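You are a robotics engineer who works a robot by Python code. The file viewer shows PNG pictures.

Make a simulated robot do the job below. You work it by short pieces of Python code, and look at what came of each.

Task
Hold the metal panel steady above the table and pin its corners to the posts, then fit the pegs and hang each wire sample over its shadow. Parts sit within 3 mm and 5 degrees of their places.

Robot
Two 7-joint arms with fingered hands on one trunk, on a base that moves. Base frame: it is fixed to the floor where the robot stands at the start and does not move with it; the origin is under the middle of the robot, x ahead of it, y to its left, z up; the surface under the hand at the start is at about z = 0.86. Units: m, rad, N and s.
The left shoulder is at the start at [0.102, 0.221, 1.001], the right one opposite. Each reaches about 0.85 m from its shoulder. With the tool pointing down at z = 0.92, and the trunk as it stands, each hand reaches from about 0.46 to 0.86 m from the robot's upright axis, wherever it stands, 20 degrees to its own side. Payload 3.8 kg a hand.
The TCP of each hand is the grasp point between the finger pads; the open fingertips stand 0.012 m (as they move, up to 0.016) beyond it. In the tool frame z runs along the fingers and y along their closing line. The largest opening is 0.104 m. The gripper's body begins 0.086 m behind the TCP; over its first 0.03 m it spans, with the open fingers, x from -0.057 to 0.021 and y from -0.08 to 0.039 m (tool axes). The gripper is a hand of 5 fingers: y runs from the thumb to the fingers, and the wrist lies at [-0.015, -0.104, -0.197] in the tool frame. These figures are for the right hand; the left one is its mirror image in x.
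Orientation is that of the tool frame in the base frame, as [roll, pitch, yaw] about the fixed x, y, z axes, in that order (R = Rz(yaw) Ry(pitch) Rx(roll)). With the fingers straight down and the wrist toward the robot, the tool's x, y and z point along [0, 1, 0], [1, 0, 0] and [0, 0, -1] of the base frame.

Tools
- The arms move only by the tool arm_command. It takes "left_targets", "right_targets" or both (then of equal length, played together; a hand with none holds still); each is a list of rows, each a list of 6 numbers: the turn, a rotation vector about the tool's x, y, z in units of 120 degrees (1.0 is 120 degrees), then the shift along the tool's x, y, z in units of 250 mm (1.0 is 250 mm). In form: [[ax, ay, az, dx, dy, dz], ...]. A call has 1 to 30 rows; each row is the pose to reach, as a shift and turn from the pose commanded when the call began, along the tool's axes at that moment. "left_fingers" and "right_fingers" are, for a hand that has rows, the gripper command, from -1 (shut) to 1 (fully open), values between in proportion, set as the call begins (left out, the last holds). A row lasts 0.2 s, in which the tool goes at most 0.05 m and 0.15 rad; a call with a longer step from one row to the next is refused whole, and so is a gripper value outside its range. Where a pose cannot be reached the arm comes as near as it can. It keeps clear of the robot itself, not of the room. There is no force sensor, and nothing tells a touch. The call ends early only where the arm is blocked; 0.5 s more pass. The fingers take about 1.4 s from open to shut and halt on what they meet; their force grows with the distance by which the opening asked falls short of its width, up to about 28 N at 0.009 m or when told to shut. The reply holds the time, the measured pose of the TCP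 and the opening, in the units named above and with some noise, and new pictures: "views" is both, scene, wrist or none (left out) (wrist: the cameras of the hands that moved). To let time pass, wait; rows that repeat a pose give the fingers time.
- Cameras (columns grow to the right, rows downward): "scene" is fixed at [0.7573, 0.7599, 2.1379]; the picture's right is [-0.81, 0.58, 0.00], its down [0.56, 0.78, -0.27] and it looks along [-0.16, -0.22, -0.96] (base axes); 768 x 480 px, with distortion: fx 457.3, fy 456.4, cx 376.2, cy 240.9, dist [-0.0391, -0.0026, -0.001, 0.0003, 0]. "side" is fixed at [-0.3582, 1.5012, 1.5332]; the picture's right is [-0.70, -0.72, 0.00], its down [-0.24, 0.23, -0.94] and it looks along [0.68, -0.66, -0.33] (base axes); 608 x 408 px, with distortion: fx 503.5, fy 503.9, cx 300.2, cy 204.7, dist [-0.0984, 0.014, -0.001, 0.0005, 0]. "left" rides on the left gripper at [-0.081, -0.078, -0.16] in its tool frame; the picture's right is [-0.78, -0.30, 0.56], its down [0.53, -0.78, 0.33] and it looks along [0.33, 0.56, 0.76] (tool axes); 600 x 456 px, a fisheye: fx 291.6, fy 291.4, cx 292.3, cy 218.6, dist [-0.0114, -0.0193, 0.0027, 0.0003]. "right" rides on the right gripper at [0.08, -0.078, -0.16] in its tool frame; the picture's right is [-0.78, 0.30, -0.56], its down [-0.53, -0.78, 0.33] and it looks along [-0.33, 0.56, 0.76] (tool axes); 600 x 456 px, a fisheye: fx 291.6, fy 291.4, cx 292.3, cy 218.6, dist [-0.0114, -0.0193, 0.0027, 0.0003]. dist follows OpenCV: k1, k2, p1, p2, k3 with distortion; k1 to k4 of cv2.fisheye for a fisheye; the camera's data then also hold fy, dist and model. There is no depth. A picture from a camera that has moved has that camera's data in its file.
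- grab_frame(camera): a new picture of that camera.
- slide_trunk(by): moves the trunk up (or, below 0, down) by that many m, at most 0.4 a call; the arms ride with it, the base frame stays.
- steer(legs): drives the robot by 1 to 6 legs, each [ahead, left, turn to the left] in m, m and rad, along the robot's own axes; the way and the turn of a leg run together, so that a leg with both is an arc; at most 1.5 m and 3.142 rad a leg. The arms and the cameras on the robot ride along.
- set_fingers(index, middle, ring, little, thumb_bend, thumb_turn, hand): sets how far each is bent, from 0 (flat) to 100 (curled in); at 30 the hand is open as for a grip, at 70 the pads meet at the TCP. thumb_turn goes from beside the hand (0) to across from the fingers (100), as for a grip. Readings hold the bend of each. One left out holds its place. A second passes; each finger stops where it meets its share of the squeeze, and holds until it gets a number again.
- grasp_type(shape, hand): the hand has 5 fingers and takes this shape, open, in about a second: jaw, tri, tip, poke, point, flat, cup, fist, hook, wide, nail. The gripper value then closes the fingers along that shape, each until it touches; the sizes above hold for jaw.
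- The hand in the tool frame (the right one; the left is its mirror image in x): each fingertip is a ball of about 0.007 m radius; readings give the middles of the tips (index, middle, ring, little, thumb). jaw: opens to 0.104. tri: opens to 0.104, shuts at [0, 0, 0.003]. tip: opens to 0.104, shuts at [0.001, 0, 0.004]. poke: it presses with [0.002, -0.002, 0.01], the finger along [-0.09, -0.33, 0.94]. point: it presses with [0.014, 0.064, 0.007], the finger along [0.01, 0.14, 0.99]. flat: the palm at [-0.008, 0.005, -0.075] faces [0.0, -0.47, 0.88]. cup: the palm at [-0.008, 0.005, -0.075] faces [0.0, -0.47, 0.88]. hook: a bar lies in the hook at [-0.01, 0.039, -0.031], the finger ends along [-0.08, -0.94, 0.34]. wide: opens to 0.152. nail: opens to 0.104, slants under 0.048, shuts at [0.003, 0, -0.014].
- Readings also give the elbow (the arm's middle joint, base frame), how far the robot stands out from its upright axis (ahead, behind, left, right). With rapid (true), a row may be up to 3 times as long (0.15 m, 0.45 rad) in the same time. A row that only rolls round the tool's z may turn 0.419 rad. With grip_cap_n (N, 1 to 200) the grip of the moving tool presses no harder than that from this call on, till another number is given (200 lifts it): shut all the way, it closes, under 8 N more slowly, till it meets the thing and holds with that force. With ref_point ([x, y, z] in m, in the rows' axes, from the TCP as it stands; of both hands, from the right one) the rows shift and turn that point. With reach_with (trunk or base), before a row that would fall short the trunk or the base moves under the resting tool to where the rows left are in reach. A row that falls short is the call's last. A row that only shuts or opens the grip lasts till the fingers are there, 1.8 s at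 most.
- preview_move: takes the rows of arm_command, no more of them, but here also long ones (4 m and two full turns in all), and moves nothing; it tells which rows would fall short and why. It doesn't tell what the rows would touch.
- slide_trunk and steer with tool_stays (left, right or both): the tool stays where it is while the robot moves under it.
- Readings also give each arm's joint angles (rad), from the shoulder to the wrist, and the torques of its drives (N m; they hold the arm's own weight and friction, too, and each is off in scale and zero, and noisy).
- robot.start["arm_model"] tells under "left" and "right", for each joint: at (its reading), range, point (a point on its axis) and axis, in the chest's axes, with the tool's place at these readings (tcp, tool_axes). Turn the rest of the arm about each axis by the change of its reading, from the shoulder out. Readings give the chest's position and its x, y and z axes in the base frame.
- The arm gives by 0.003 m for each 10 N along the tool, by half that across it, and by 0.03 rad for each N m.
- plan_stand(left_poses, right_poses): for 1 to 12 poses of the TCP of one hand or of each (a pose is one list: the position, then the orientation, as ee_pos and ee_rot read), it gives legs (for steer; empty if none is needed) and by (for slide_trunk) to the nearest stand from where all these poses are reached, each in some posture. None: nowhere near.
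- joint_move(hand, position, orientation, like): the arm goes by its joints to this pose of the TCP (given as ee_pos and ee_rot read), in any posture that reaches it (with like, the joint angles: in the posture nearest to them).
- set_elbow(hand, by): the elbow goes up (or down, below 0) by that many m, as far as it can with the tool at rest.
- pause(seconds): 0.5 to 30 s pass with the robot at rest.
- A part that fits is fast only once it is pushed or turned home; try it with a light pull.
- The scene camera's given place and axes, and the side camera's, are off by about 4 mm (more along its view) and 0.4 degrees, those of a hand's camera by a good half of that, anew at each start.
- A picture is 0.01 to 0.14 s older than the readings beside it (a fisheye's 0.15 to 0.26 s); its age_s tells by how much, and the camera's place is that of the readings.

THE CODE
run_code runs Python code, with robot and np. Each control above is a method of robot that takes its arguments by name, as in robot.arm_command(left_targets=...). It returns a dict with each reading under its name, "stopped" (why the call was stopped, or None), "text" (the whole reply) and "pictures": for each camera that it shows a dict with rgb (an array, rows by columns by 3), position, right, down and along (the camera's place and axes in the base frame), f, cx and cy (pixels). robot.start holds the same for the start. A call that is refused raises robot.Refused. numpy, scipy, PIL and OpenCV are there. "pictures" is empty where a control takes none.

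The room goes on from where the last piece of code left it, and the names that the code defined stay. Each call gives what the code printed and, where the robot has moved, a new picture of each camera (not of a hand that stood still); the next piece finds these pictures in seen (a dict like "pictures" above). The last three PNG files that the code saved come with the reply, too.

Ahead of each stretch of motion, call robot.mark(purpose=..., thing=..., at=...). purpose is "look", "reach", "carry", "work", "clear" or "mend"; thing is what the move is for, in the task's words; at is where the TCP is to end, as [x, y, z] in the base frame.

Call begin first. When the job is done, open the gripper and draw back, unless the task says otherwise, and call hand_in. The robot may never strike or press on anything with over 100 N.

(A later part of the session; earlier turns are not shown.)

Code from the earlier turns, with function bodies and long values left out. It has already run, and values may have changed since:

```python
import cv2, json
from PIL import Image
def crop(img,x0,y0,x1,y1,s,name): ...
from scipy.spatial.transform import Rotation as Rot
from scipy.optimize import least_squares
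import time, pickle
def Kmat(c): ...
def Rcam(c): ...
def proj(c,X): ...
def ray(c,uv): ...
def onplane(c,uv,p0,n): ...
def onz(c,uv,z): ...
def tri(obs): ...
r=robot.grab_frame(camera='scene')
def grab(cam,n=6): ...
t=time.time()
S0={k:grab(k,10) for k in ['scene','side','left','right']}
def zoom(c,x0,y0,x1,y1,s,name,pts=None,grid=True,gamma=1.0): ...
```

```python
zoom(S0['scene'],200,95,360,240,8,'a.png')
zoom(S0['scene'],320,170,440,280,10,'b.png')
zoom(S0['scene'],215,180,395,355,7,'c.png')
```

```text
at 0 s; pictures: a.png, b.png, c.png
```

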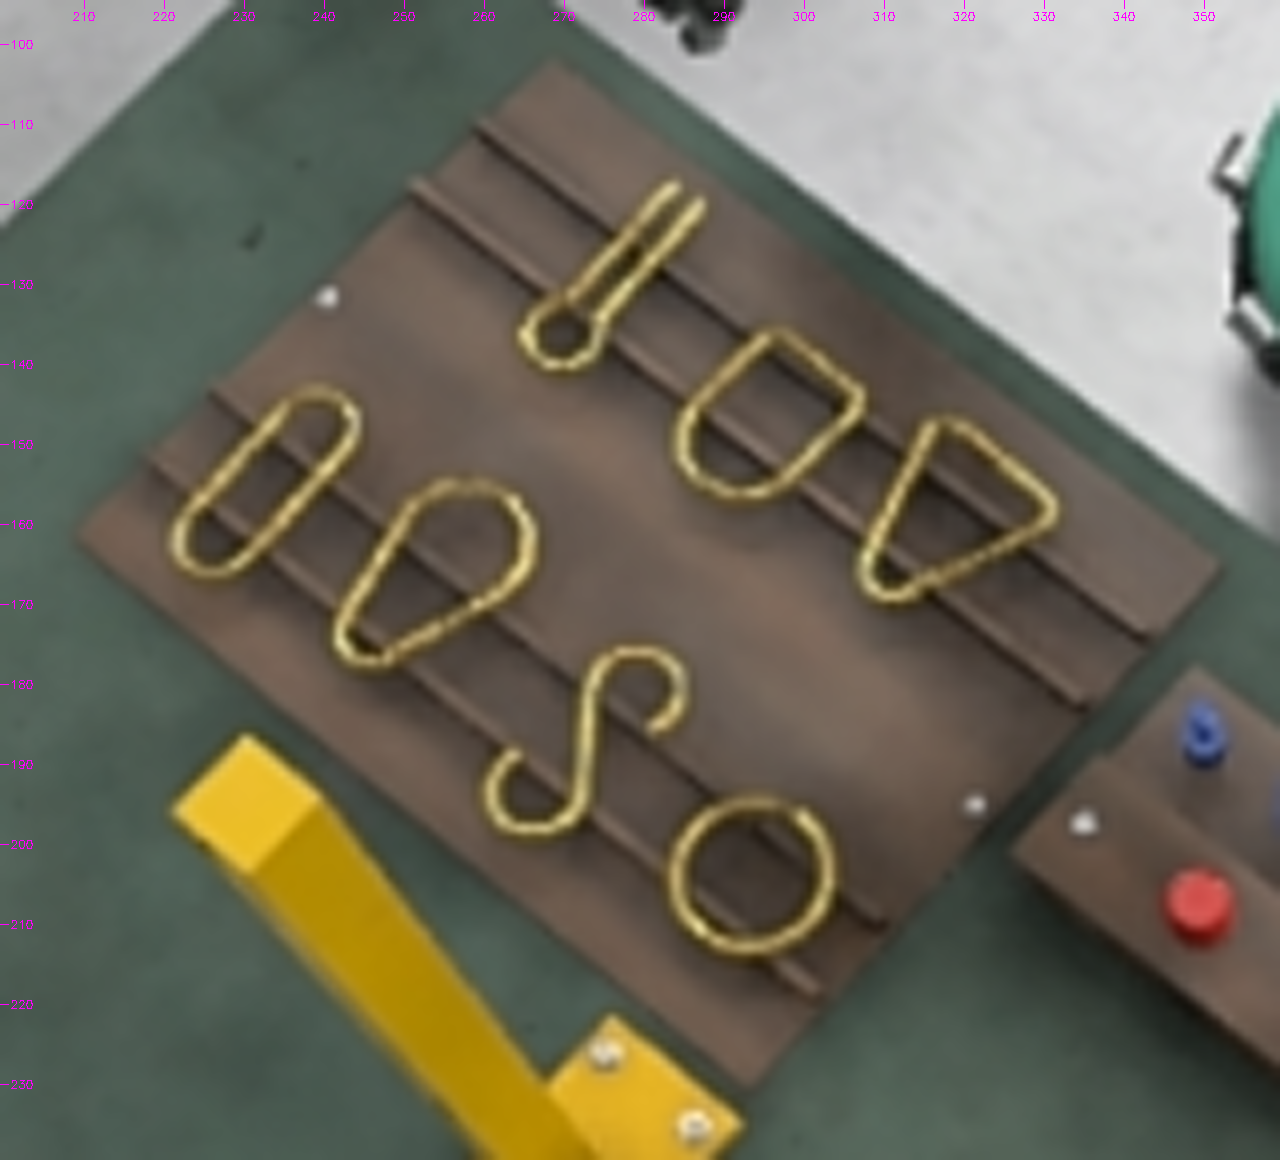

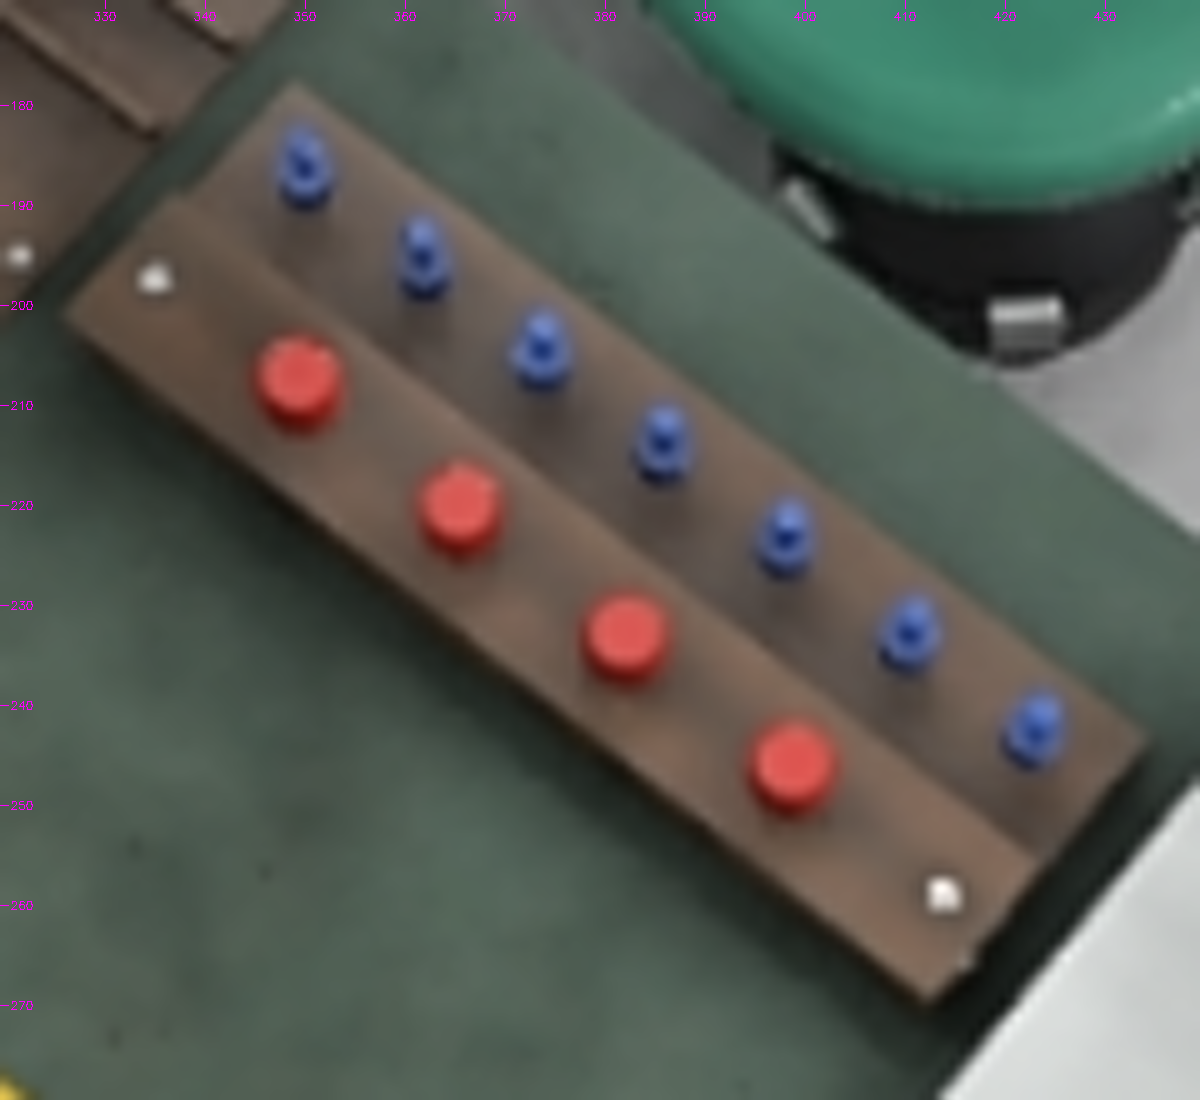

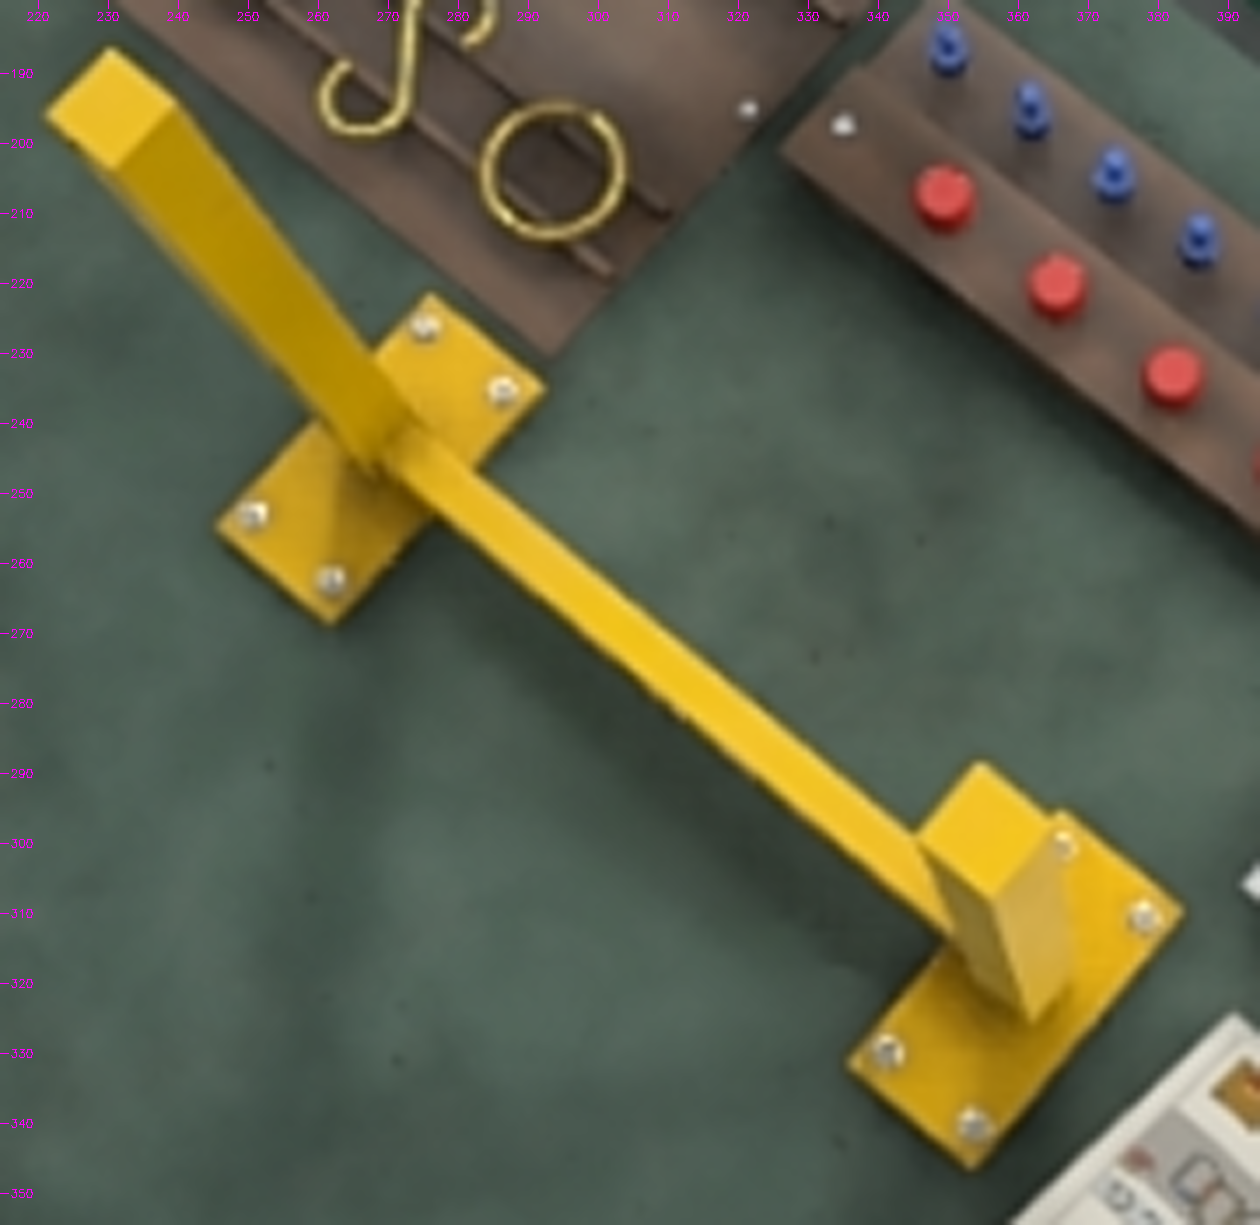

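```python
def Z(x0,y0,s): return lambda X,Y:(x0+X/s-.5,y0+Y/s-.5)
ob={'scene':{},'side':{},'left':{},'right':{}}
z=Z(215,180,7)
ob['scene'].update(R1=z(425,327),R2=z(502,391),R3=z(252,515),R4=z(331,580),L1=z(1062,847),L2=z(1143,917),L3=z(887,1053),L4=z(973,1125))
z=Z(320,170,10)
ob['scene'].update(TSr=z(155,278),TSl=z(943,893))
for i,p in enumerate([(298,375),(460,503),(625,633),(792,763)]): ob['scene']['red%d'%i]=z(*p)
for i,p in enumerate([(303,143),(422,232),(543,325),(665,418),(790,512),(915,610),(1042,708)]): ob['scene']['blue%d'%i]=z(*p)
z=Z(200,95,8)
ob['scene'].update(BSr=z(328,297),BSl=z(975,805))
z=Z(380,220,6)
ob['scene'].update(pBR=z(429,150),pTR=z(139,512),pBL=z(1031,609),pTL=z(751,1004),cBR=z(422,93),cTR=z(73,518),cBL=z(1093,603),cTL=z(763,1074))
z=Z(170,255,6)
ob['side'].update(pTR=z(641,101),pBR=z(1069,217),pTL=z(155,453),pBL=z(644,636),cBR=z(1131,211),cTL=z(80,462),cBL=z(667,690))
z=Z(230,105,6)
ob['side'].update(hLT=z(190,257),hLM=z(192,390),hLB=z(201,702),hRT=z(537,137),hRM=z(537,250),hRB=z(533,516),TSl=z(562,1010),TSr=z(811,798),BSr=z(1022,631))
for i,p in enumerate([(772,806),(723,847),(672,890),(617,936)]): ob['side']['red%d'%i]=z(*p)
for i,p in enumerate([(902,794),(869,824),(836,854),(800,887),(763,922),(722,958),(680,996)]): ob['side']['blue%d'%i]=z(*p)
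z=Z(0,0,4)
ob['right'].update(hRB=z(785,205),R2=z(627,441),R1=z(713,474),R3=z(779,333),L1=z(137,274),L2=z(82,259),TSr=z(394,714),BSl=z(506,744),BSr=z(1222,983))
z=Z(270,0,4)
ob['left'].update(hRT=z(213,88),hRM=z(277,182),hRB=z(405,376),R1=z(533,503),R2=z(490,550),R4=z(384,486),L1=z(181,892),L2=z(134,941),TSr=z(657,725),TSl=z(292,1114),BSl=z(688,674),BSr=z(953,325))
z=Z(180,230,6)
ob['left'].update(pTR=z(712,177),pBR=z(1033,599),pTL=z(233,658),pBL=z(435,1058),cTR=z(719,103),cBR=z(1112,603),cTL=z(194,648),cBL=z(429,1116))
names=sorted(set(sum([list(v) for v in ob.values()],[])))
X0={}
for n in names:
    o=[(S0[k],ob[k][n]) for k in ob if n in ob[k]]
    if len(o)>1:
        X,e=tri(o); X0[n]=X; print(n,np.round(X,4),e)
```

```text
BSl [0.6    0.265  0.8881] [[-0.1, 0.6], [0.2, -1.8], [-2.2, 1.6]]
BSr [ 0.6895 -0.0508  0.8804] [[0.1, 3.3], [-0.3, -1.7], [1.0, -0.4], [-0.3, 4.0]]
L1 [0.6726 0.5914 0.881 ] [[-0.7, 0.2], [-0.6, -1.3], [-2.0, 1.9]]
L2 [0.6618 0.633  0.8804] [[-0.3, 0.2], [-0.5, -1.3], [-1.5, 1.7]]
R1 [0.7592 0.2698 0.8896] [[0.8, 0.8], [0.1, -2.0], [-1.0, 1.2]]
R2 [0.7483 0.3109 0.8887] [[0.8, 0.8], [0.2, -1.9], [-1.0, 1.0]]
R3 [0.8584 0.2957 0.893 ] [[0.5, 0.2], [0.8, -0.1]]
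R4 [0.8468 0.3373 0.8836] [[1.3, 1.0], [0.8, -1.4]]
TSl [0.4991 0.5778 0.8951] [[-0.5, 1.2], [0.9, -0.5], [0.2, 0.8]]
TSr [0.5769 0.3013 0.8996] [[-0.6, 2.1], [0.5, -1.4], [-0.1, -0.4], [-1.7, 4.0]]
blue0 [0.5184 0.2957 0.9145] [[-0.2, 1.2], [1.1, -0.4]]
blue1 [0.5066 0.3384 0.914 ] [[-0.2, 1.4], [1.2, -0.4]]
blue2 [0.4946 0.3814 0.9141] [[-0.1, 1.2], [1.1, -0.4]]
blue3 [0.4827 0.4243 0.9135] [[-0.1, 1.2], [1.1, -0.4]]
blue4 [0.4704 0.4674 0.9128] [[-0.1, 1.2], [1.1, -0.4]]
blue5 [0.459  0.511  0.9125] [[-0.1, 1.1], [1.1, -0.3]]
blue6 [0.4471 0.5543 0.9121] [[-0.1, 1.1], [1.1, -0.3]]
cBL [0.2718 0.9465 0.8883] [[-1.0, -0.2], [-0.3, 0.2], [-0.5, 0.8]]
cBR [0.3739 0.5791 0.8915] [[-1.2, 0.7], [0.5, -0.4], [-0.1, 1.8]]
cTL [0.5238 1.0163 0.8889] [[-0.3, -0.0], [0.4, 0.4], [-0.4, -0.0]]
cTR [0.6243 0.6462 0.8973] [[-0.1, -0.0], [-0.0, 0.1]]
hRB [0.7909 0.3007 1.0074] [[-0.1, -0.4], [-0.8, -0.8], [-1.4, 2.2]]
hRM [0.786  0.3037 1.1624] [[0.2, 0.3], [-0.5, -0.3]]
hRT [0.7875 0.3027 1.2247] [[0.3, 0.6], [-0.9, -0.7]]
pBL [0.2976 0.9322 0.8891] [[-1.0, 0.1], [0.3, 0.2], [-0.6, 0.7]]
pBR [0.3881 0.604  0.8925] [[-0.8, 0.8], [0.5, -0.4], [0.0, 1.2]]
pTL [0.5101 0.9911 0.8885] [[-0.4, 0.3], [0.6, 0.3], [-0.4, 0.2]]
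pTR [0.5995 0.663  0.8922] [[-0.2, 0.9], [0.9, -0.2], [-0.0, 0.2]]
red0 [0.5598 0.3527 0.9119] [[-0.1, 1.3], [1.1, -0.4]]
red1 [0.5442 0.4105 0.9112] [[-0.1, 1.2], [1.1, -0.3]]
red2 [0.5283 0.4683 0.9107] [[-0.1, 1.0], [0.9, -0.3]]
red3 [0.5126 0.5259 0.9102] [[-0.1, 0.9], [0.9, -0.2]]
at 0 s; pictures: none, as the robot has not moved
```

```python
def blob(c,uv,r=3,sign=-1,ch=None):
    img=c['rgbf'].mean(2) if ch is None else c['rgbf']@np.array(ch,float)
    u,v=uv
    x0=int(round(u));y0=int(round(v))
    ys,xs=np.mgrid[y0-r:y0+r+1,x0-r:x0+r+1]
    p=img[ys,xs]; m=np.hypot(xs-u,ys-v)<=r+.3
    xs=xs[m];ys=ys[m];p=p[m]
    def f(q):
        return q[0]+q[5]*(xs-u)+q[6]*(ys-v)+q[1]*np.exp(-((xs-q[2])**2+(ys-q[3])**2)/(2*q[4]**2))-p
    s=least_squares(f,[np.median(p),sign*np.ptp(p),u,v,r/2.5,0,0])
    return (s.x[2],s.x[3])
for k in ob:
    for n in ob[k]:
        uv=ob[k][n]; q=None
        if n[0]=='p': q=blob(S0[k],uv,3,-1)
        elif n[:2] in('TS','BS'): q=blob(S0[k],uv,3,1,[0,0,1])
        elif n[0] in 'RL': q=blob(S0[k],uv,3,1,[0,0,1])
        elif n[0]=='h' and k!='side': q=blob(S0[k],uv,3,-1,[1,0,0])
        if q is not None:
            d=np.hypot(q[0]-uv[0],q[1]-uv[1])
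            if d<0.9: ob[k][n]=q
            else: print('skip',k,n,d)
def adj(c,p):
    # p: 3 shift (cam axes), 3 rot (cam axes)
    d=dict(c); R=Rcam(c); d['position']=c['position']+R.T@p[:3]
    R2=Rot.from_rotvec(p[3:]).as_matrix().T@R
    d['right'],d['down'],d['along']=R2; return d
cams=['scene','side','left','right']
nm=list(X0)
def res(q):
    out=[]
    Xs={n:q[24+3*i:27+3*i] for i,n in enumerate(nm)}
    for i,k in enumerate(cams):
        p=q[6*i:6*i+6]; c=adj(S0[k],p)
        ns=[n for n in ob[k] if n in Xs]
        w=np.array([0.6 if n[0] in 'rbc' else 0.3 for n in ns])
        out.append(((proj(c,[Xs[n] for n in ns])-np.array([ob[k][n] for n in ns]))/w[:,None]).ravel())
        sg=np.array([.003,.003,.006,.005,.005,.005]) if i<2 else np.array([.002,.002,.003,.004,.004,.004])
        out.append(p/sg)
    for grp in (['R1','R2','R3','R4','L1','L2'],['pBL','pBR','pTL','pTR','cBL','cBR','cTL','cTR'],['TSl','TSr'],['BSl','BSr'],['hRT'],['red%d'%i for i in range(4)],['blue%d'%i for i in range(7)]):
        zs=np.array([Xs[n][2] for n in grp]); out.append((zs-zs.mean())/.0004)
    out.append((Xs['hRT'][:2]-Xs['hRB'][:2])/.0003); out.append((Xs['hRM'][:2]-Xs['hRB'][:2])/.0005)
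    return np.concatenate(out)
q0=np.r_[np.zeros(24),np.concatenate([X0[n] for n in nm])]
s=least_squares(res,q0,loss='soft_l1')
print(np.sqrt(np.mean(s.fun**2)))
CP={k:s.x[6*i:6*i+6] for i,k in enumerate(cams)}
for k in cams: print(k,np.round(CP[k],4))
X1={n:s.x[24+3*i:27+3*i] for i,n in enumerate(nm)}
C0={k:adj(S0[k],CP[k]) for k in cams}
d=(X1['L1']+X1['L2']-X1['R1']-X1['R2'])/2
TH=np.arctan2(-d[0],d[1]); print('theta',np.degrees(TH),np.linalg.norm(d))
RW=Rot.from_euler('z',TH).as_matrix()
OW=X1['hRB']+RW[:,1]*0.17; OW[2]=0
print(OW)
def W(X): return (np.array(X)-OW)@RW
def B(X): return np.array(X)@RW.T+OW
for n in nm: print(n,np.round(W(X1[n]),4))
print('robot',W([0,0,0]))
```

```text
skip scene R3 0.9410246446270367
skip scene L1 2.1504907740317747
skip scene L3 33.40610886247255
skip scene L4 1.0937157136361997
skip left R1 2.3144797038807834
skip left R2 1.4701991904856135
skip left R4 74.05364498897598
skip left L2 7.89205860934364
skip right R2 2.5582316672616034
skip right R1 1.35488008879021
skip right R3 3.966044089807578
skip right L1 2.491990011388836
skip right L2 100.74370206324069
skip right TSr 2.9751723776259227
0.5377425136848027
scene [-0.0001  0.0047  0.0057 -0.0045 -0.0019 -0.0132]
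side [-0.0012 -0.0002  0.0039 -0.0015 -0.0017 -0.    ]
left [-0.0014 -0.0001 -0.0024  0.0002 -0.0032  0.0019]
right [ 0.0004  0.0049  0.0005 -0.0011 -0.0044 -0.0005]
theta 15.886401556830213 0.33904926508262334
[0.74860803 0.46498971 0.        ]
BSl [-0.1909 -0.1526  0.8689]
BSr [-0.1906 -0.4861  0.8688]
L1 [-0.0333  0.1481  0.8732]
L2 [-0.0331  0.1905  0.8734]
R1 [-0.0332 -0.1916  0.8734]
R2 [-0.0332 -0.1479  0.8734]
R3 [ 0.0714 -0.1916  0.8734]
R4 [ 0.0699 -0.1477  0.8735]
TSl [-0.2047  0.1795  0.8917]
TSr [-0.2056 -0.1096  0.8916]
blue0 [-0.2596 -0.0987  0.9093]
blue1 [-0.2597 -0.0543  0.9093]
blue2 [-0.2598 -0.0098  0.9093]
blue3 [-0.2597  0.0349  0.9093]
blue4 [-0.2601  0.0798  0.9093]
blue5 [-0.2595  0.1249  0.9093]
blue6 [-0.2593  0.1699  0.9093]
cBL [-0.3248  0.5955  0.8896]
cBR [-0.3247  0.2143  0.8896]
cTL [-0.0635  0.5952  0.8897]
cTR [-0.0626  0.2133  0.8897]
hRB [-0.     -0.17    1.0027]
hRM [ 1.0000e-04 -1.6960e-01  1.1583e+00]
hRT [-0.     -0.17    1.2217]
pBL [-0.3038  0.575   0.8897]
pBR [-0.3042  0.2347  0.8896]
pTL [-0.0834  0.5747  0.8897]
pTR [-0.0844  0.2346  0.8897]
red0 [-0.2047 -0.0546  0.9073]
red1 [-0.2043  0.0056  0.9073]
red2 [-0.2042  0.0655  0.9073]
red3 [-0.2041  0.1252  0.9073]
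robot [-0.847298   -0.24231284  0.        ]
at 0 s; pictures: none, as the robot has not moved
```

```python
sc=C0['scene']; sd=C0['side']
print('table edge',np.round(W(onz(sc,[(247,79),(587.5,336),(435,219),(84,238),(520,435)],0.86)),3))
z=Z(70,170,6); zs=Z(330,310,6)
sh={}
for n,a,b in [('BR',z(1130,635),zs(367,88)),('BL',z(440,1075),zs(1092,740)),('TR',z(865,62),zs(107,338))]:
    X,e=tri([(sd,a),(sc,b)]); sh[n]=W(X); print(n,np.round(W(X),3),e)
def rect(c,o,ex,ey,w,h,res):
    # W-frame plane patch, o = top left
    us,vs=np.meshgrid(np.arange(int(w/res)),np.arange(int(h/res)))
    Pw=np.array(o)+us.reshape(-1,1)*res*np.array(ex)+vs.reshape(-1,1)*res*np.array(ey)
    uv=proj(c,B(Pw)).astype(np.float32)
    src=c['rgbf'].astype(np.float32) if 'rgbf' in c else c['rgb'].astype(np.float32)
    return np.clip(cv2.remap(src,uv[:,0].reshape(us.shape),uv[:,1].reshape(us.shape),cv2.INTER_CUBIC),0,255).astype(np.uint8)
TL=sh['TR']+sh['BL']-sh['BR']
ex=sh['BR']-sh['BL']; w=np.linalg.norm(ex); ey=sh['BL']-TL; h=np.linalg.norm(ey)
Image.fromarray(rect(sd,TL,ex/w,ey/h,w,h,.0003)).save('a.png')
Image.fromarray(rect(sc,[0.12,0.66,0.8897],[0,-1,0],[-1,0,0],1.25,.52,.0008)).save('b.png')
print('post top',np.round(W(tri([(sc,Z(215,180,7)(110,46)),(sd,Z(230,105,6)(551,93))])[0]),3))
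print(np.round(W(onz(sc,[Z(215,180,7)(*p) for p in [(110,46),(178,104),(112,170),(44,113),(980,760),(995,893),(917,835)]],1.245)),4))
```

```text
table edge [[-0.343 -0.607  0.86 ]
 [-0.342  0.684  0.86 ]
 [-0.346  0.151  0.86 ]
 [ 0.351 -0.611  0.86 ]
 [-0.014  0.683  0.86 ]]
BR [-0.026  0.242  0.866] [[0.1, -0.0], [-0.0, 0.1]]
BL [-0.004  0.663  0.863] [[0.5, -0.0], [0.1, 0.4]]
TR [0.125 0.233 1.126] [[-0.3, 0.0], [-0.0, -0.4]]
post top [-1.000e-03 -1.840e-01  1.245e+00]
[[-1.000e-03 -1.844e-01  1.245e+00]
 [-5.000e-04 -1.556e-01  1.245e+00]
 [ 2.700e-02 -1.563e-01  1.245e+00]
 [ 2.690e-02 -1.847e-01  1.245e+00]
 [-5.000e-04  1.552e-01  1.245e+00]
 [ 2.550e-02  1.823e-01  1.245e+00]
 [ 2.680e-02  1.552e-01  1.245e+00]]
at 0 s; pictures: a.png, b.png
```

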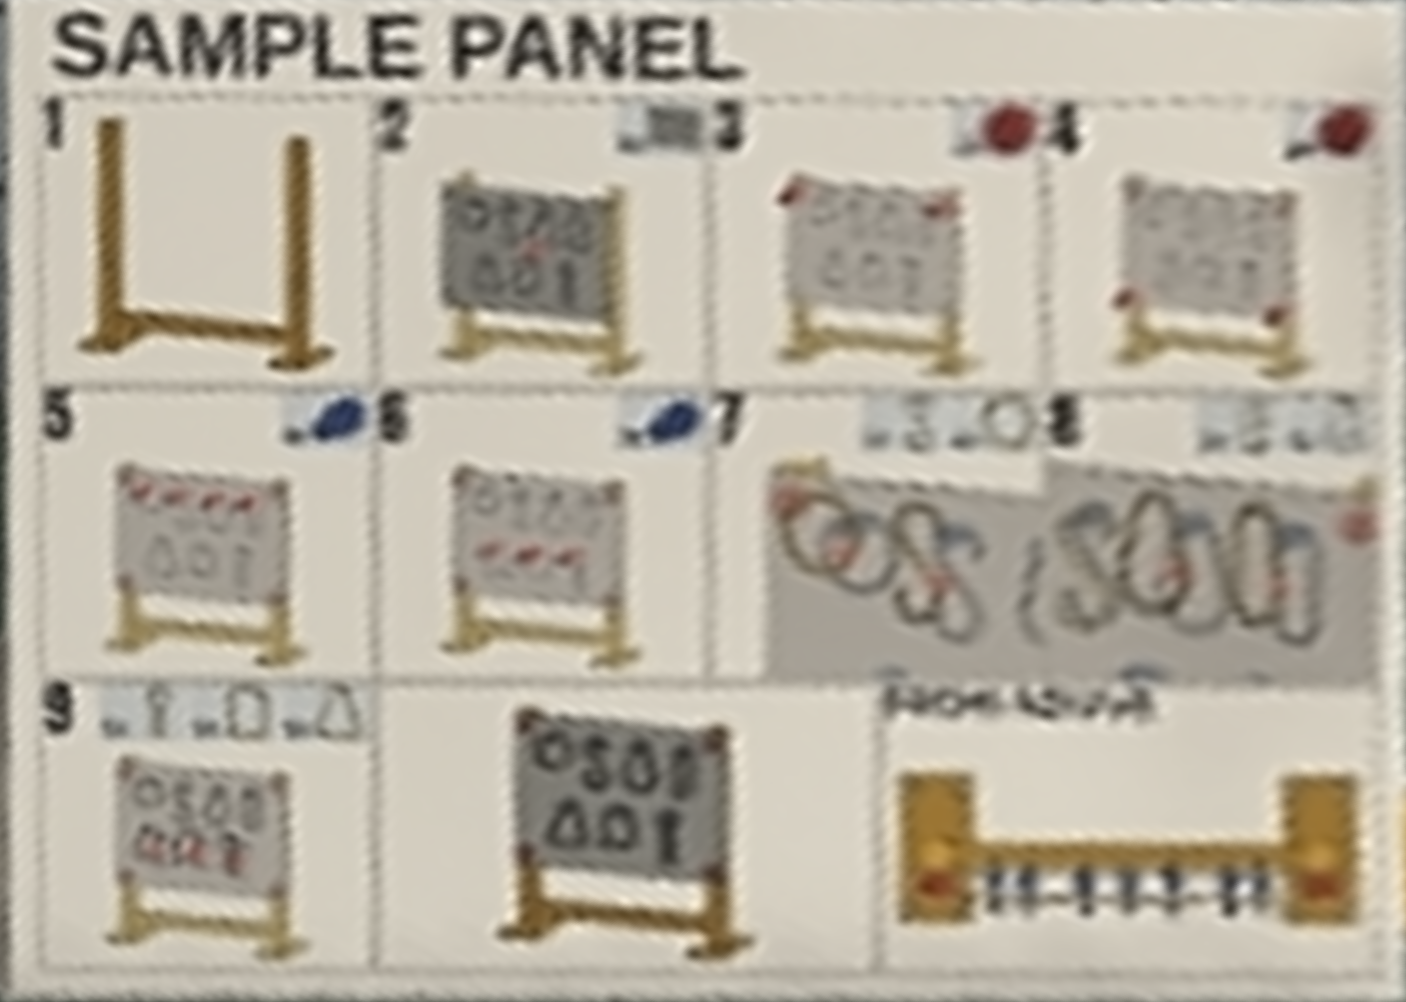

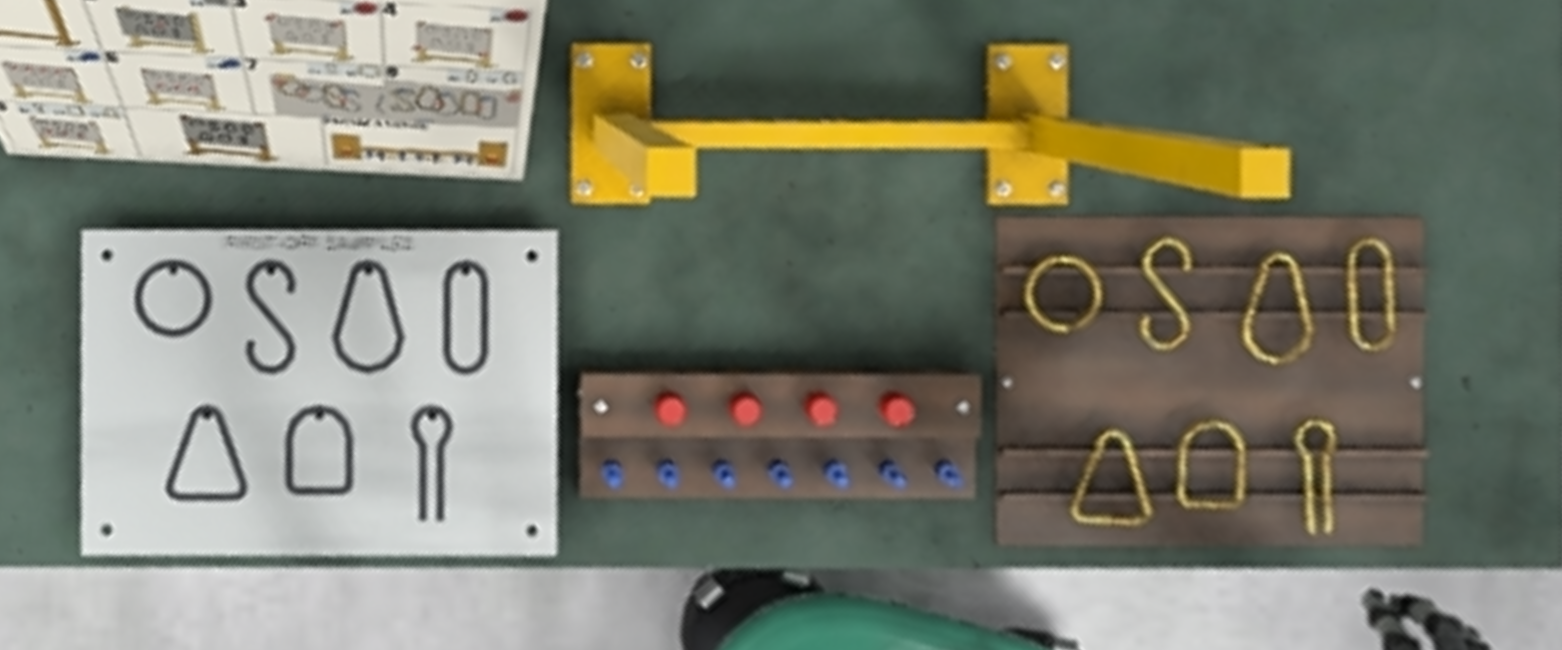

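```python
AM=robot.start['arm_model']
ST=dict(robot.start)
def rotm(a,t):
    a=np.array(a,float);a=a/np.linalg.norm(a);K=np.array([[0,-a[2],a[1]],[a[2],0,-a[0]],[-a[1],a[0],0]])
    return np.eye(3)+np.sin(t)*K+(1-np.cos(t))*K@K
class Arm:
    def __init__(s,h):
        m=AM[h]; s.q0=np.array(m['at']);s.lim=np.array(m['range']);s.p=np.array(m['point']);s.a=np.array(m['axis']);s.a/=np.linalg.norm(s.a,axis=1)[:,None]
        s.tcp=np.array(m['tcp']); u,_,vt=np.linalg.svd(np.array(m['tool_axes']).T); s.R=u@vt
    def fk(s,q):
        R=np.eye(3);t=np.zeros(3);ps=[];ax=[]
        for i in range(7):
            p=R@s.p[i]+t; a=R@s.a[i]; ps.append(p);ax.append(a)
            Ri=rotm(a,q[i]-s.q0[i]); R=Ri@R; t=Ri@(t-p)+p
        return R@s.tcp+t,R@s.R,np.array(ps),np.array(ax)
    def jac(s,q):
        p,R,ps,ax=s.fk(q)
        return p,R,np.r_[np.cross(ax,p-ps).T,ax.T],ps
    def ik(s,p,R,q,it=60,k=0.0):
        q=np.array(q,float)
        for i in range(it):
            pc,Rc,J,ps=s.jac(q)
            e=np.r_[p-pc,Rot.from_matrix(R@Rc.T).as_rotvec()]
            Wt=np.diag([1,1,1,.3,.3,.3]); Jw=Wt@J; ew=Wt@e
            Jp=Jw.T@np.linalg.inv(Jw@Jw.T+1e-4*np.eye(6))
            dq=Jp@ew
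            if k and i<it-8:
                mid=s.lim.mean(1);hw=(s.lim[:,1]-s.lim[:,0])/2
                dq+= (np.eye(7)-Jp@Jw)@(-k*((q-mid)/hw)**3)
            n=np.abs(dq).max()
            if n>.3: dq*=.3/n
            q=np.clip(q+dq,s.lim[:,0]+.01,s.lim[:,1]-.01)
            if np.linalg.norm(ew)<2e-5 and (not k or i>=it-8): break
        pc,Rc,_,_=s.fk(q)
        return q,np.linalg.norm(p-pc),np.linalg.norm(Rot.from_matrix(R@Rc.T).as_rotvec())
    def margin(s,q): return np.min(np.minimum(q-s.lim[:,0],s.lim[:,1]-q))
ARM={h:Arm(h) for h in ['left','right']}
for h in ARM:
    p,R,ps,ax=ARM[h].fk(ST[h+'_joint angles'])
    Rc=np.array(ST['chest axes']).T; pc=np.array(ST['chest position'])
    print(h,np.round(Rc@p+pc,4),ST[h+'_ee_pos'],'elbow',np.round(Rc@ps[3]+pc,3),ST[h+'_elbow'])
    print('upper',np.linalg.norm(ps[3]-ps[1]),'fore',np.linalg.norm(ps[5]-ps[3]),'wrist in tool',np.round((ps[5]-p)@R,4),np.round((ps[6]-p)@R,4))
print('base front',np.round(onz(sc,[(354,117),(356,137),(422,203),(441,189),(400,185),(365,140)],0.1),3))
print('base top',np.round(onz(sc,[(356,125),(370,155),(395,180),(420,190),(445,180)],0.3),3))
zoom(S0['side'],350,20,520,180,8,'a.png')
zoom(S0['scene'],260,0,380,110,10,'b.png')
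zoom(S0['scene'],410,10,560,170,8,'c.png')
```

```text
left [0.3694 0.4685 1.3023] [0.369, 0.4679, 1.3026] elbow [0.117 0.425 1.211] [0.1141, 0.423, 1.2122]
upper 0.2935250059018148 fore 0.3293483732178487 wrist in tool [ 0.015  -0.1044 -0.1973] [ 0.015  -0.0713 -0.1533]
right [0.5084 0.0926 1.129 ] [0.5073, 0.0928, 1.1302] elbow [ 0.349 -0.2    1.159] [0.3496, -0.2038, 1.1592]
upper 0.2935696673048777 fore 0.32932552430978246 wrist in tool [-0.015  -0.1044 -0.1973] [-0.015  -0.0713 -0.1533]
base front [[ 0.153 -0.295  0.1  ]
 [ 0.207 -0.197  0.1  ]
 [ 0.147  0.269  0.1  ]
 [ 0.03   0.263  0.1  ]
 [ 0.178  0.135  0.1  ]
 [ 0.18  -0.158  0.1  ]]
base top [[ 0.228 -0.152  0.3  ]
 [ 0.261  0.006  0.3  ]
 [ 0.24   0.165  0.3  ]
 [ 0.179  0.265  0.3  ]
 [ 0.062  0.289  0.3  ]]
at 0 s; pictures: a.png, b.png, c.png
```

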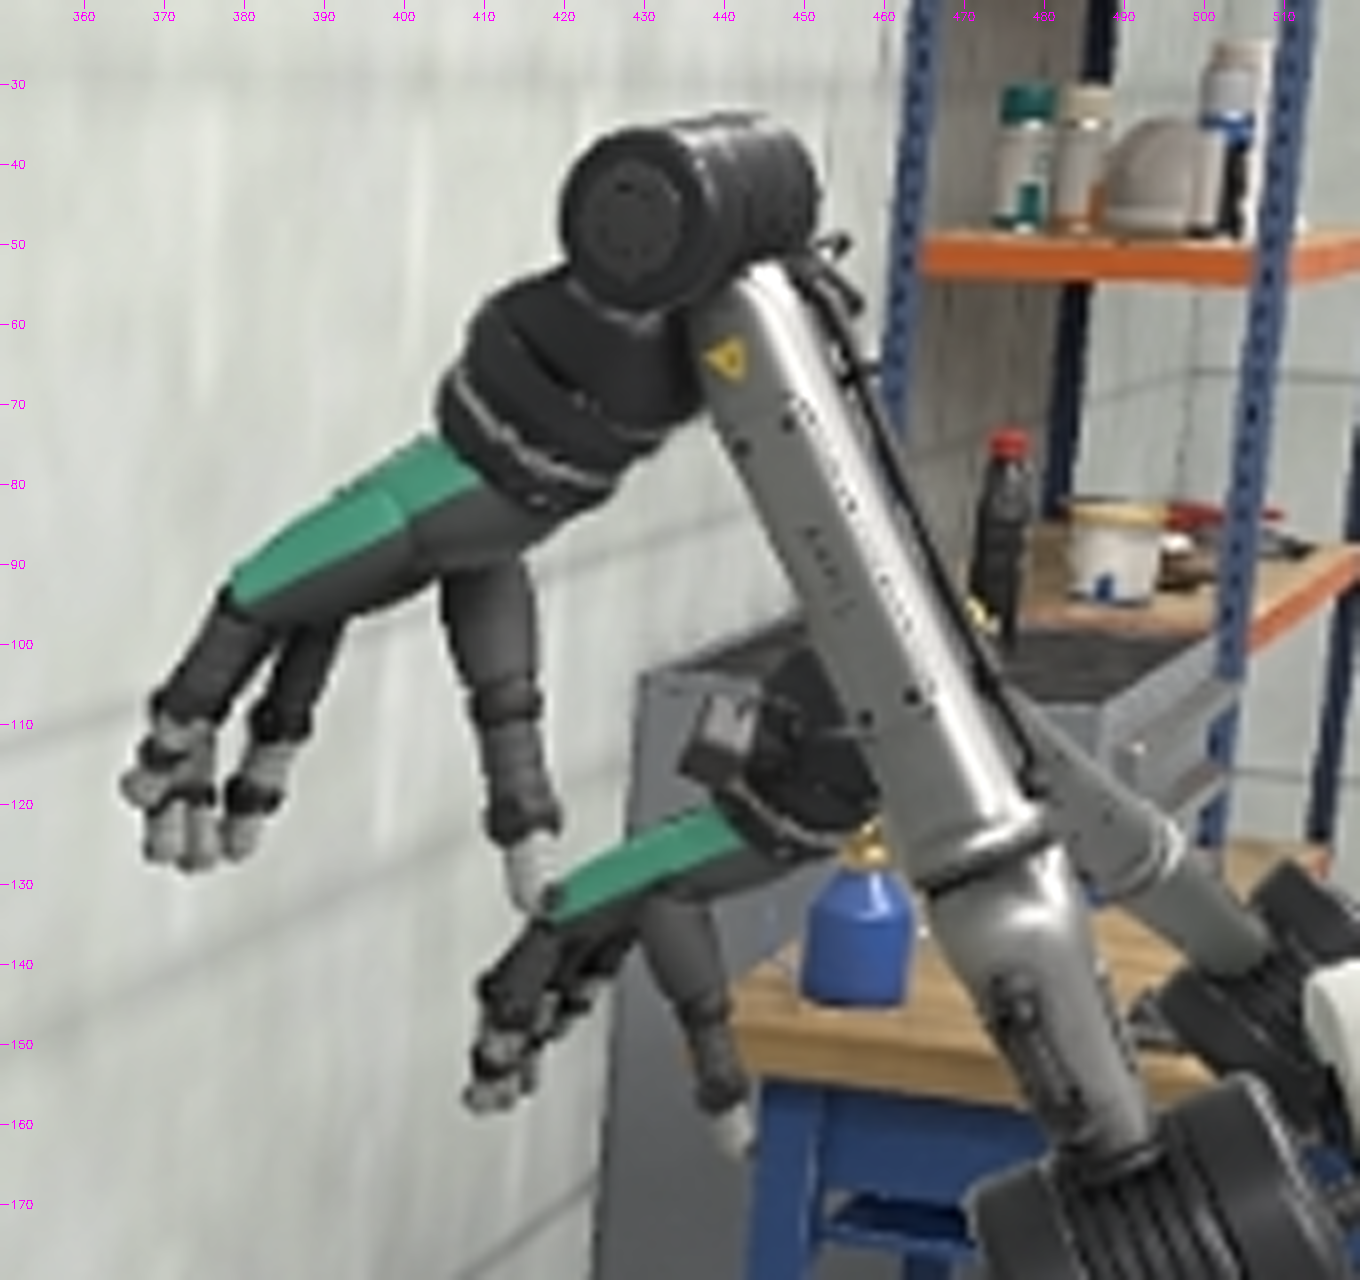

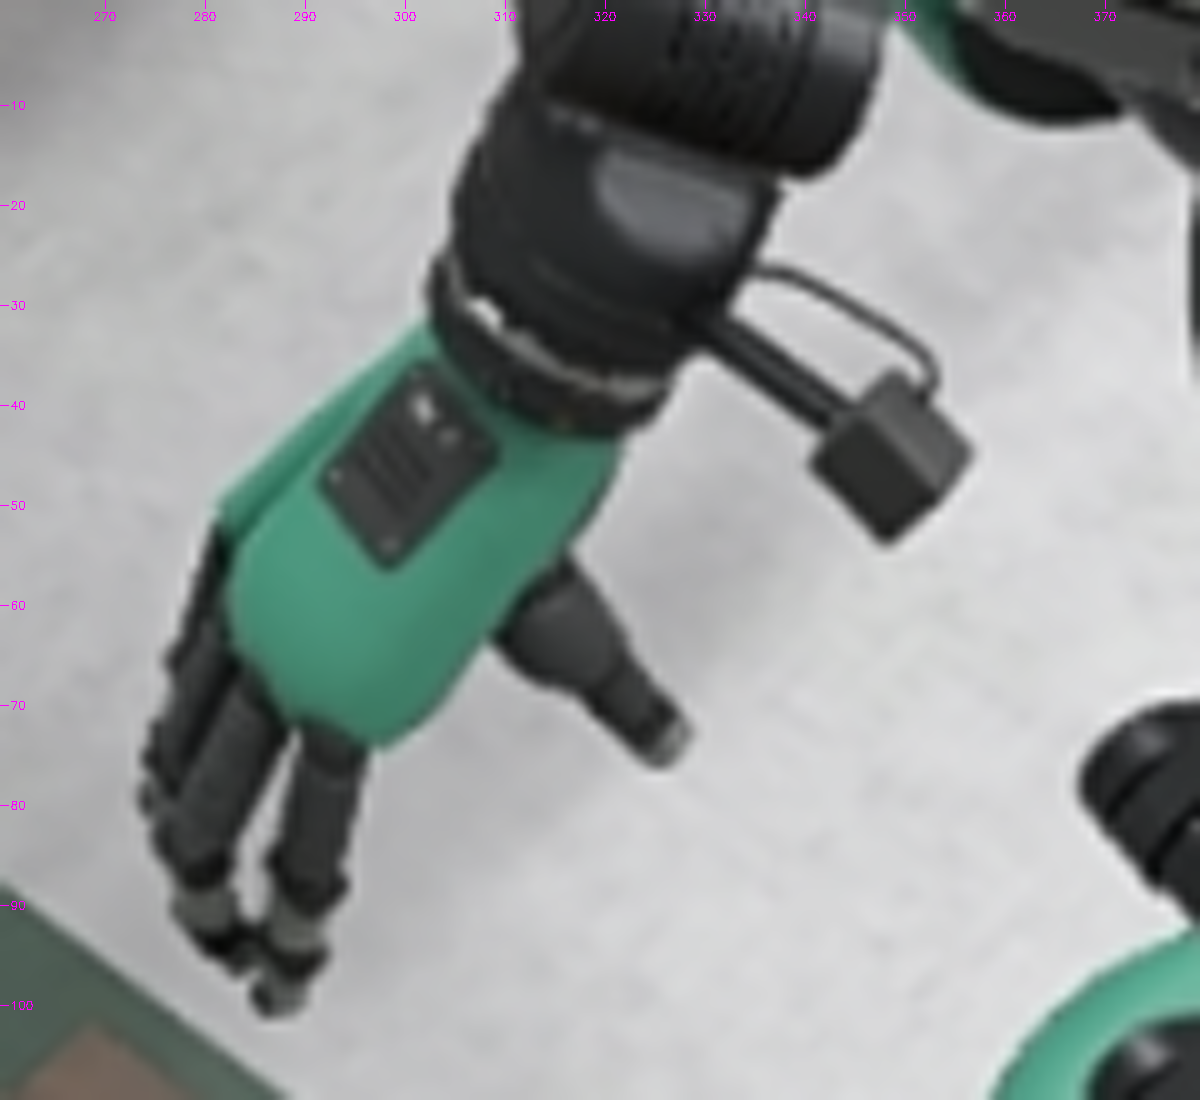

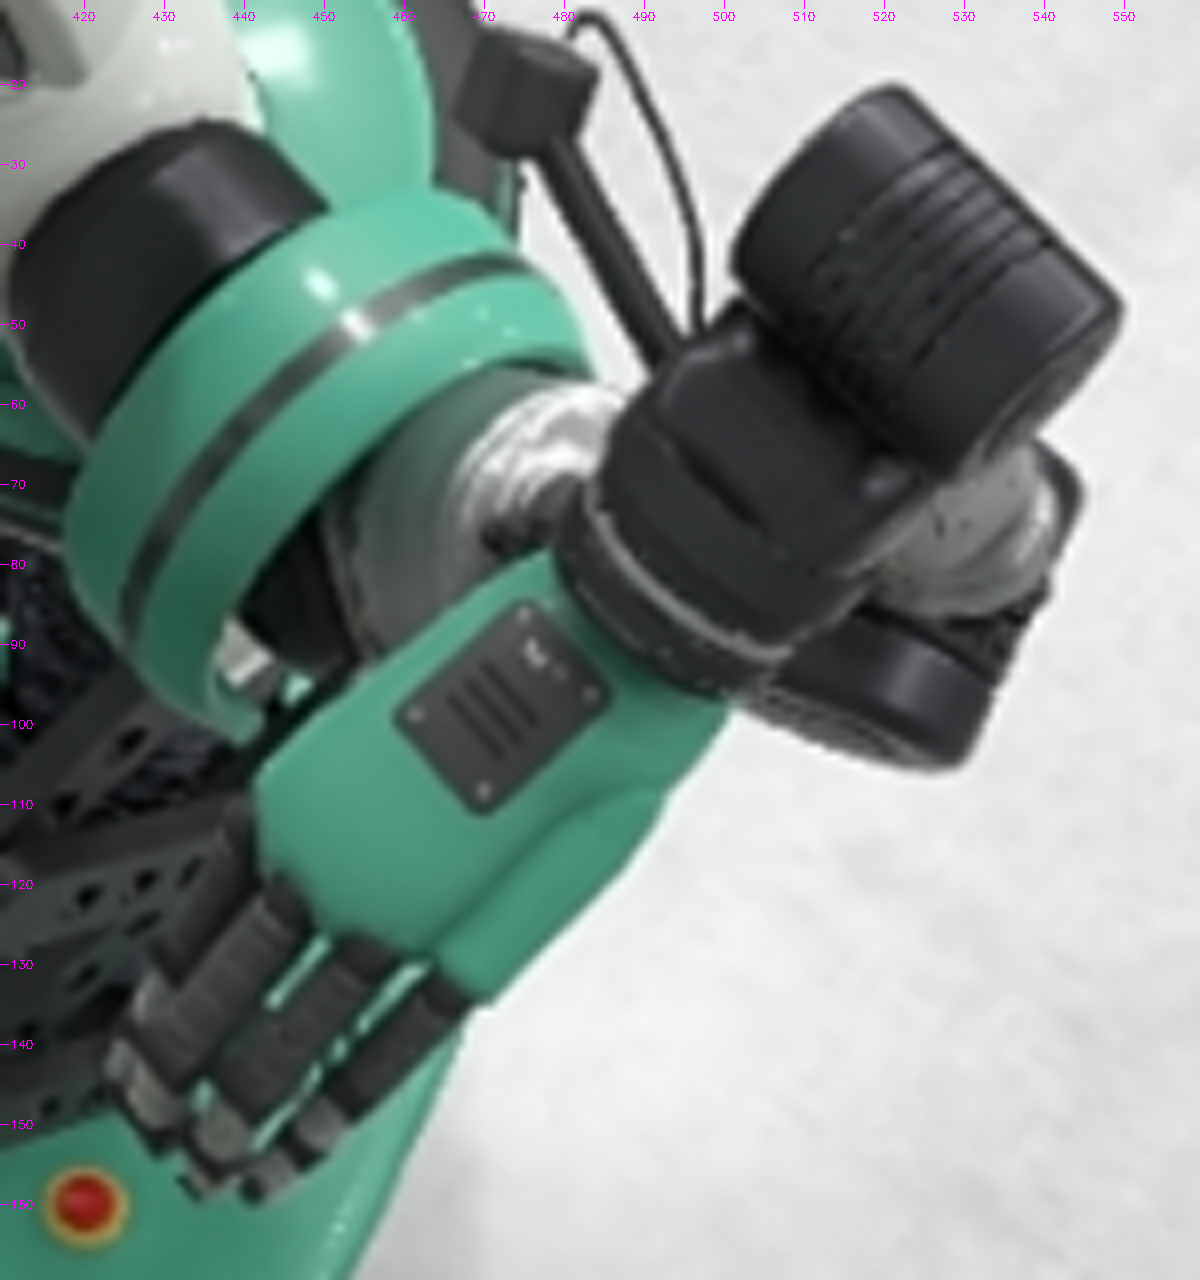

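```python
def Rx(a): return rotm([1,0,0],np.radians(a))
def Ry(a): return rotm([0,1,0],np.radians(a))
def Rz(a): return rotm([0,0,1],np.radians(a))
DOWN=np.array([[0,1,0],[1,0,0],[0,0,-1.]]).T
FWD=Ry(-90)@DOWN   # z forward, y up
PALMUP=Rx(180)@FWD
print(FWD,PALMUP)
def chest(bx,by,hd,dz,pitch=None):
    pitch=19-dz*45 if pitch is None else pitch
    R=Rz(hd); return np.array([bx,by,0])+R@np.array([0.065-dz*.15,0,1.0128+dz]),R@Ry(pitch)
rng=np.random.default_rng(0)
def sols(h,p,R,ch,n=10):
    pc,Rc=ch; A=ARM[h]; out=[]
    for i in range(n):
        q=rng.uniform(A.lim[:,0],A.lim[:,1])*.7
        q,e,er=A.ik(Rc.T@(np.array(p)-pc),Rc.T@R,q,it=50,k=.15)
        if e<1e-3 and er<.01:
            el=Rc@A.fk(q)[2][3]+pc
            if not any(np.abs(q-o[1]).max()<.4 for o in out): out.append((A.margin(q),q,el))
    return sorted(out,key=lambda o:-o[0])
poses={
 'Lpre':('left',[-0.42,0.405,0.89],Ry(20)@PALMUP),
 'Lpick':('left',[-0.28,0.405,0.885],Ry(20)@PALMUP),
 'Lhand':('left',[-0.33,0.2,1.03],Ry(-40)@PALMUP),
 'Rhand':('right',[-0.23,0.2,1.21],Ry(30)@DOWN),
 'Rhold':('right',[0,0,1.225],DOWN),
 'Lpin':('left',[-0.204,0.125,0.90],DOWN),
 'LTL':('left',[-0.01,0.17,1.222],FWD),
 'LTR':('left',[-0.01,-0.17,1.222],FWD),
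 'LBL':('left',[-0.01,0.17,1.002],Rx(-80)@FWD),
 'RBR':('right',[-0.01,-0.17,1.002],Rx(80)@FWD),
 'Rpeg':('right',[-0.26,-0.1,0.90],DOWN),
 'Rsam':('right',[-0.11,-0.45,0.88],Rz(-90)@DOWN),
 'Rhang':('right',[-0.02,0.117,1.17],Ry(-90)@Rz(-90)@DOWN),
}
t=time.time()
for cfg in [(-0.80,0.05,0,0.15)]:
    ch=chest(*cfg); print(cfg)
    for n,(h,p,R) in poses.items():
        so=sols(h,p,R,ch)
        print(n)
        for m,q,el in so[:3]: print('   ',round(m,2),np.round(q,2),np.round(el,2))
print(time.time()-t)
```

```text
[[ 0.00000000e+00  1.11022302e-16  1.00000000e+00]
 [ 1.00000000e+00  0.00000000e+00  0.00000000e+00]
 [ 0.00000000e+00  1.00000000e+00 -1.11022302e-16]] [[ 0.00000000e+00  1.11022302e-16  1.00000000e+00]
 [-1.00000000e+00 -1.22464680e-16  1.35963107e-32]
 [ 1.22464680e-16 -1.00000000e+00  1.11022302e-16]]
(-0.8, 0.05, 0, 0.15)
Lpre
Lpick
    0.29 [-0.24  1.5   0.13  2.22  0.89 -0.93 -2.3 ] [-0.7   0.56  1.13]
    0.29 [ 1.11  1.58 -1.24  2.22 -2.24  0.88  0.89] [-0.69  0.56  1.15]
    0.29 [-0.18  1.45  0.09  2.22 -2.26  0.97  0.81] [-0.7   0.56  1.11]
Lhand
    0.02 [ 0.11  0.77 -0.73  2.49 -1.02 -1.06 -1.82] [-0.72  0.46  0.93]
Rhand
Rhold
Lpin
    0.64 [ 1.46  0.64 -1.35  1.79  0.74 -1.36  1.16] [-0.48  0.42  1.08]
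    0.36 [ 0.82  0.2  -0.54  1.79  0.15 -1.65  0.57] [-0.53  0.31  0.93]
LTL
    0.78 [ 1.22  0.37 -0.79  1.36  1.85  0.64 -1.27] [-0.47  0.36  1.02]
    0.74 [ 1.19  0.34 -0.72  1.36 -1.33 -0.6   1.85] [-0.47  0.35  1.01]
    0.15 [ 0.98 -0.26  0.04  1.36 -0.08  0.1  -0.18] [-0.5   0.2   0.97]
LTR
LBL
    0.21 [ 0.95 -0.19 -0.4   0.94  1.65  1.07 -0.21] [-0.51  0.21  0.96]
    0.04 [ 1.02 -0.06 -0.66  0.94 -1.23 -1.19  2.96] [-0.49  0.23  0.97]
    0.02 [ 1.49  0.14 -1.68  0.94 -0.28 -1.51 -2.98] [-0.44  0.28  1.07]
RBR
    0.18 [ 0.82 -0.22 -0.01  1.15  1.45  0.74 -0.3 ] [-0.53 -0.11  0.94]
    0.14 [ 0.87  0.04 -0.39  1.15 -1.31 -0.97  2.86] [-0.52 -0.17  0.94]
    0.12 [ 1.59  0.41 -1.83  1.15 -0.19 -1.46 -2.88] [-0.45 -0.26  1.09]
Rpeg
    0.42 [ 1.17  0.91 -1.07  2.09  0.69 -1.42  1.06] [-0.55 -0.39  1.05]
    0.34 [ 0.66  0.49 -0.46  2.09  0.33 -1.67  0.61] [-0.58 -0.3   0.93]
Rsam
    0.16 [ 1.6   0.2   1.05  0.19  1.53  1.29 -1.82] [-0.44 -0.25  1.12]
    0.16 [ 1.55  0.27  0.18  0.19 -0.74 -1.36  1.35] [-0.44 -0.25  1.12]
    0.16 [ 1.56  0.33 -0.46  0.19 -0.12 -1.39  1.41] [-0.44 -0.25  1.12]
Rhang
1.4542434215545654
at 0 s; pictures: none, as the robot has not moved
```

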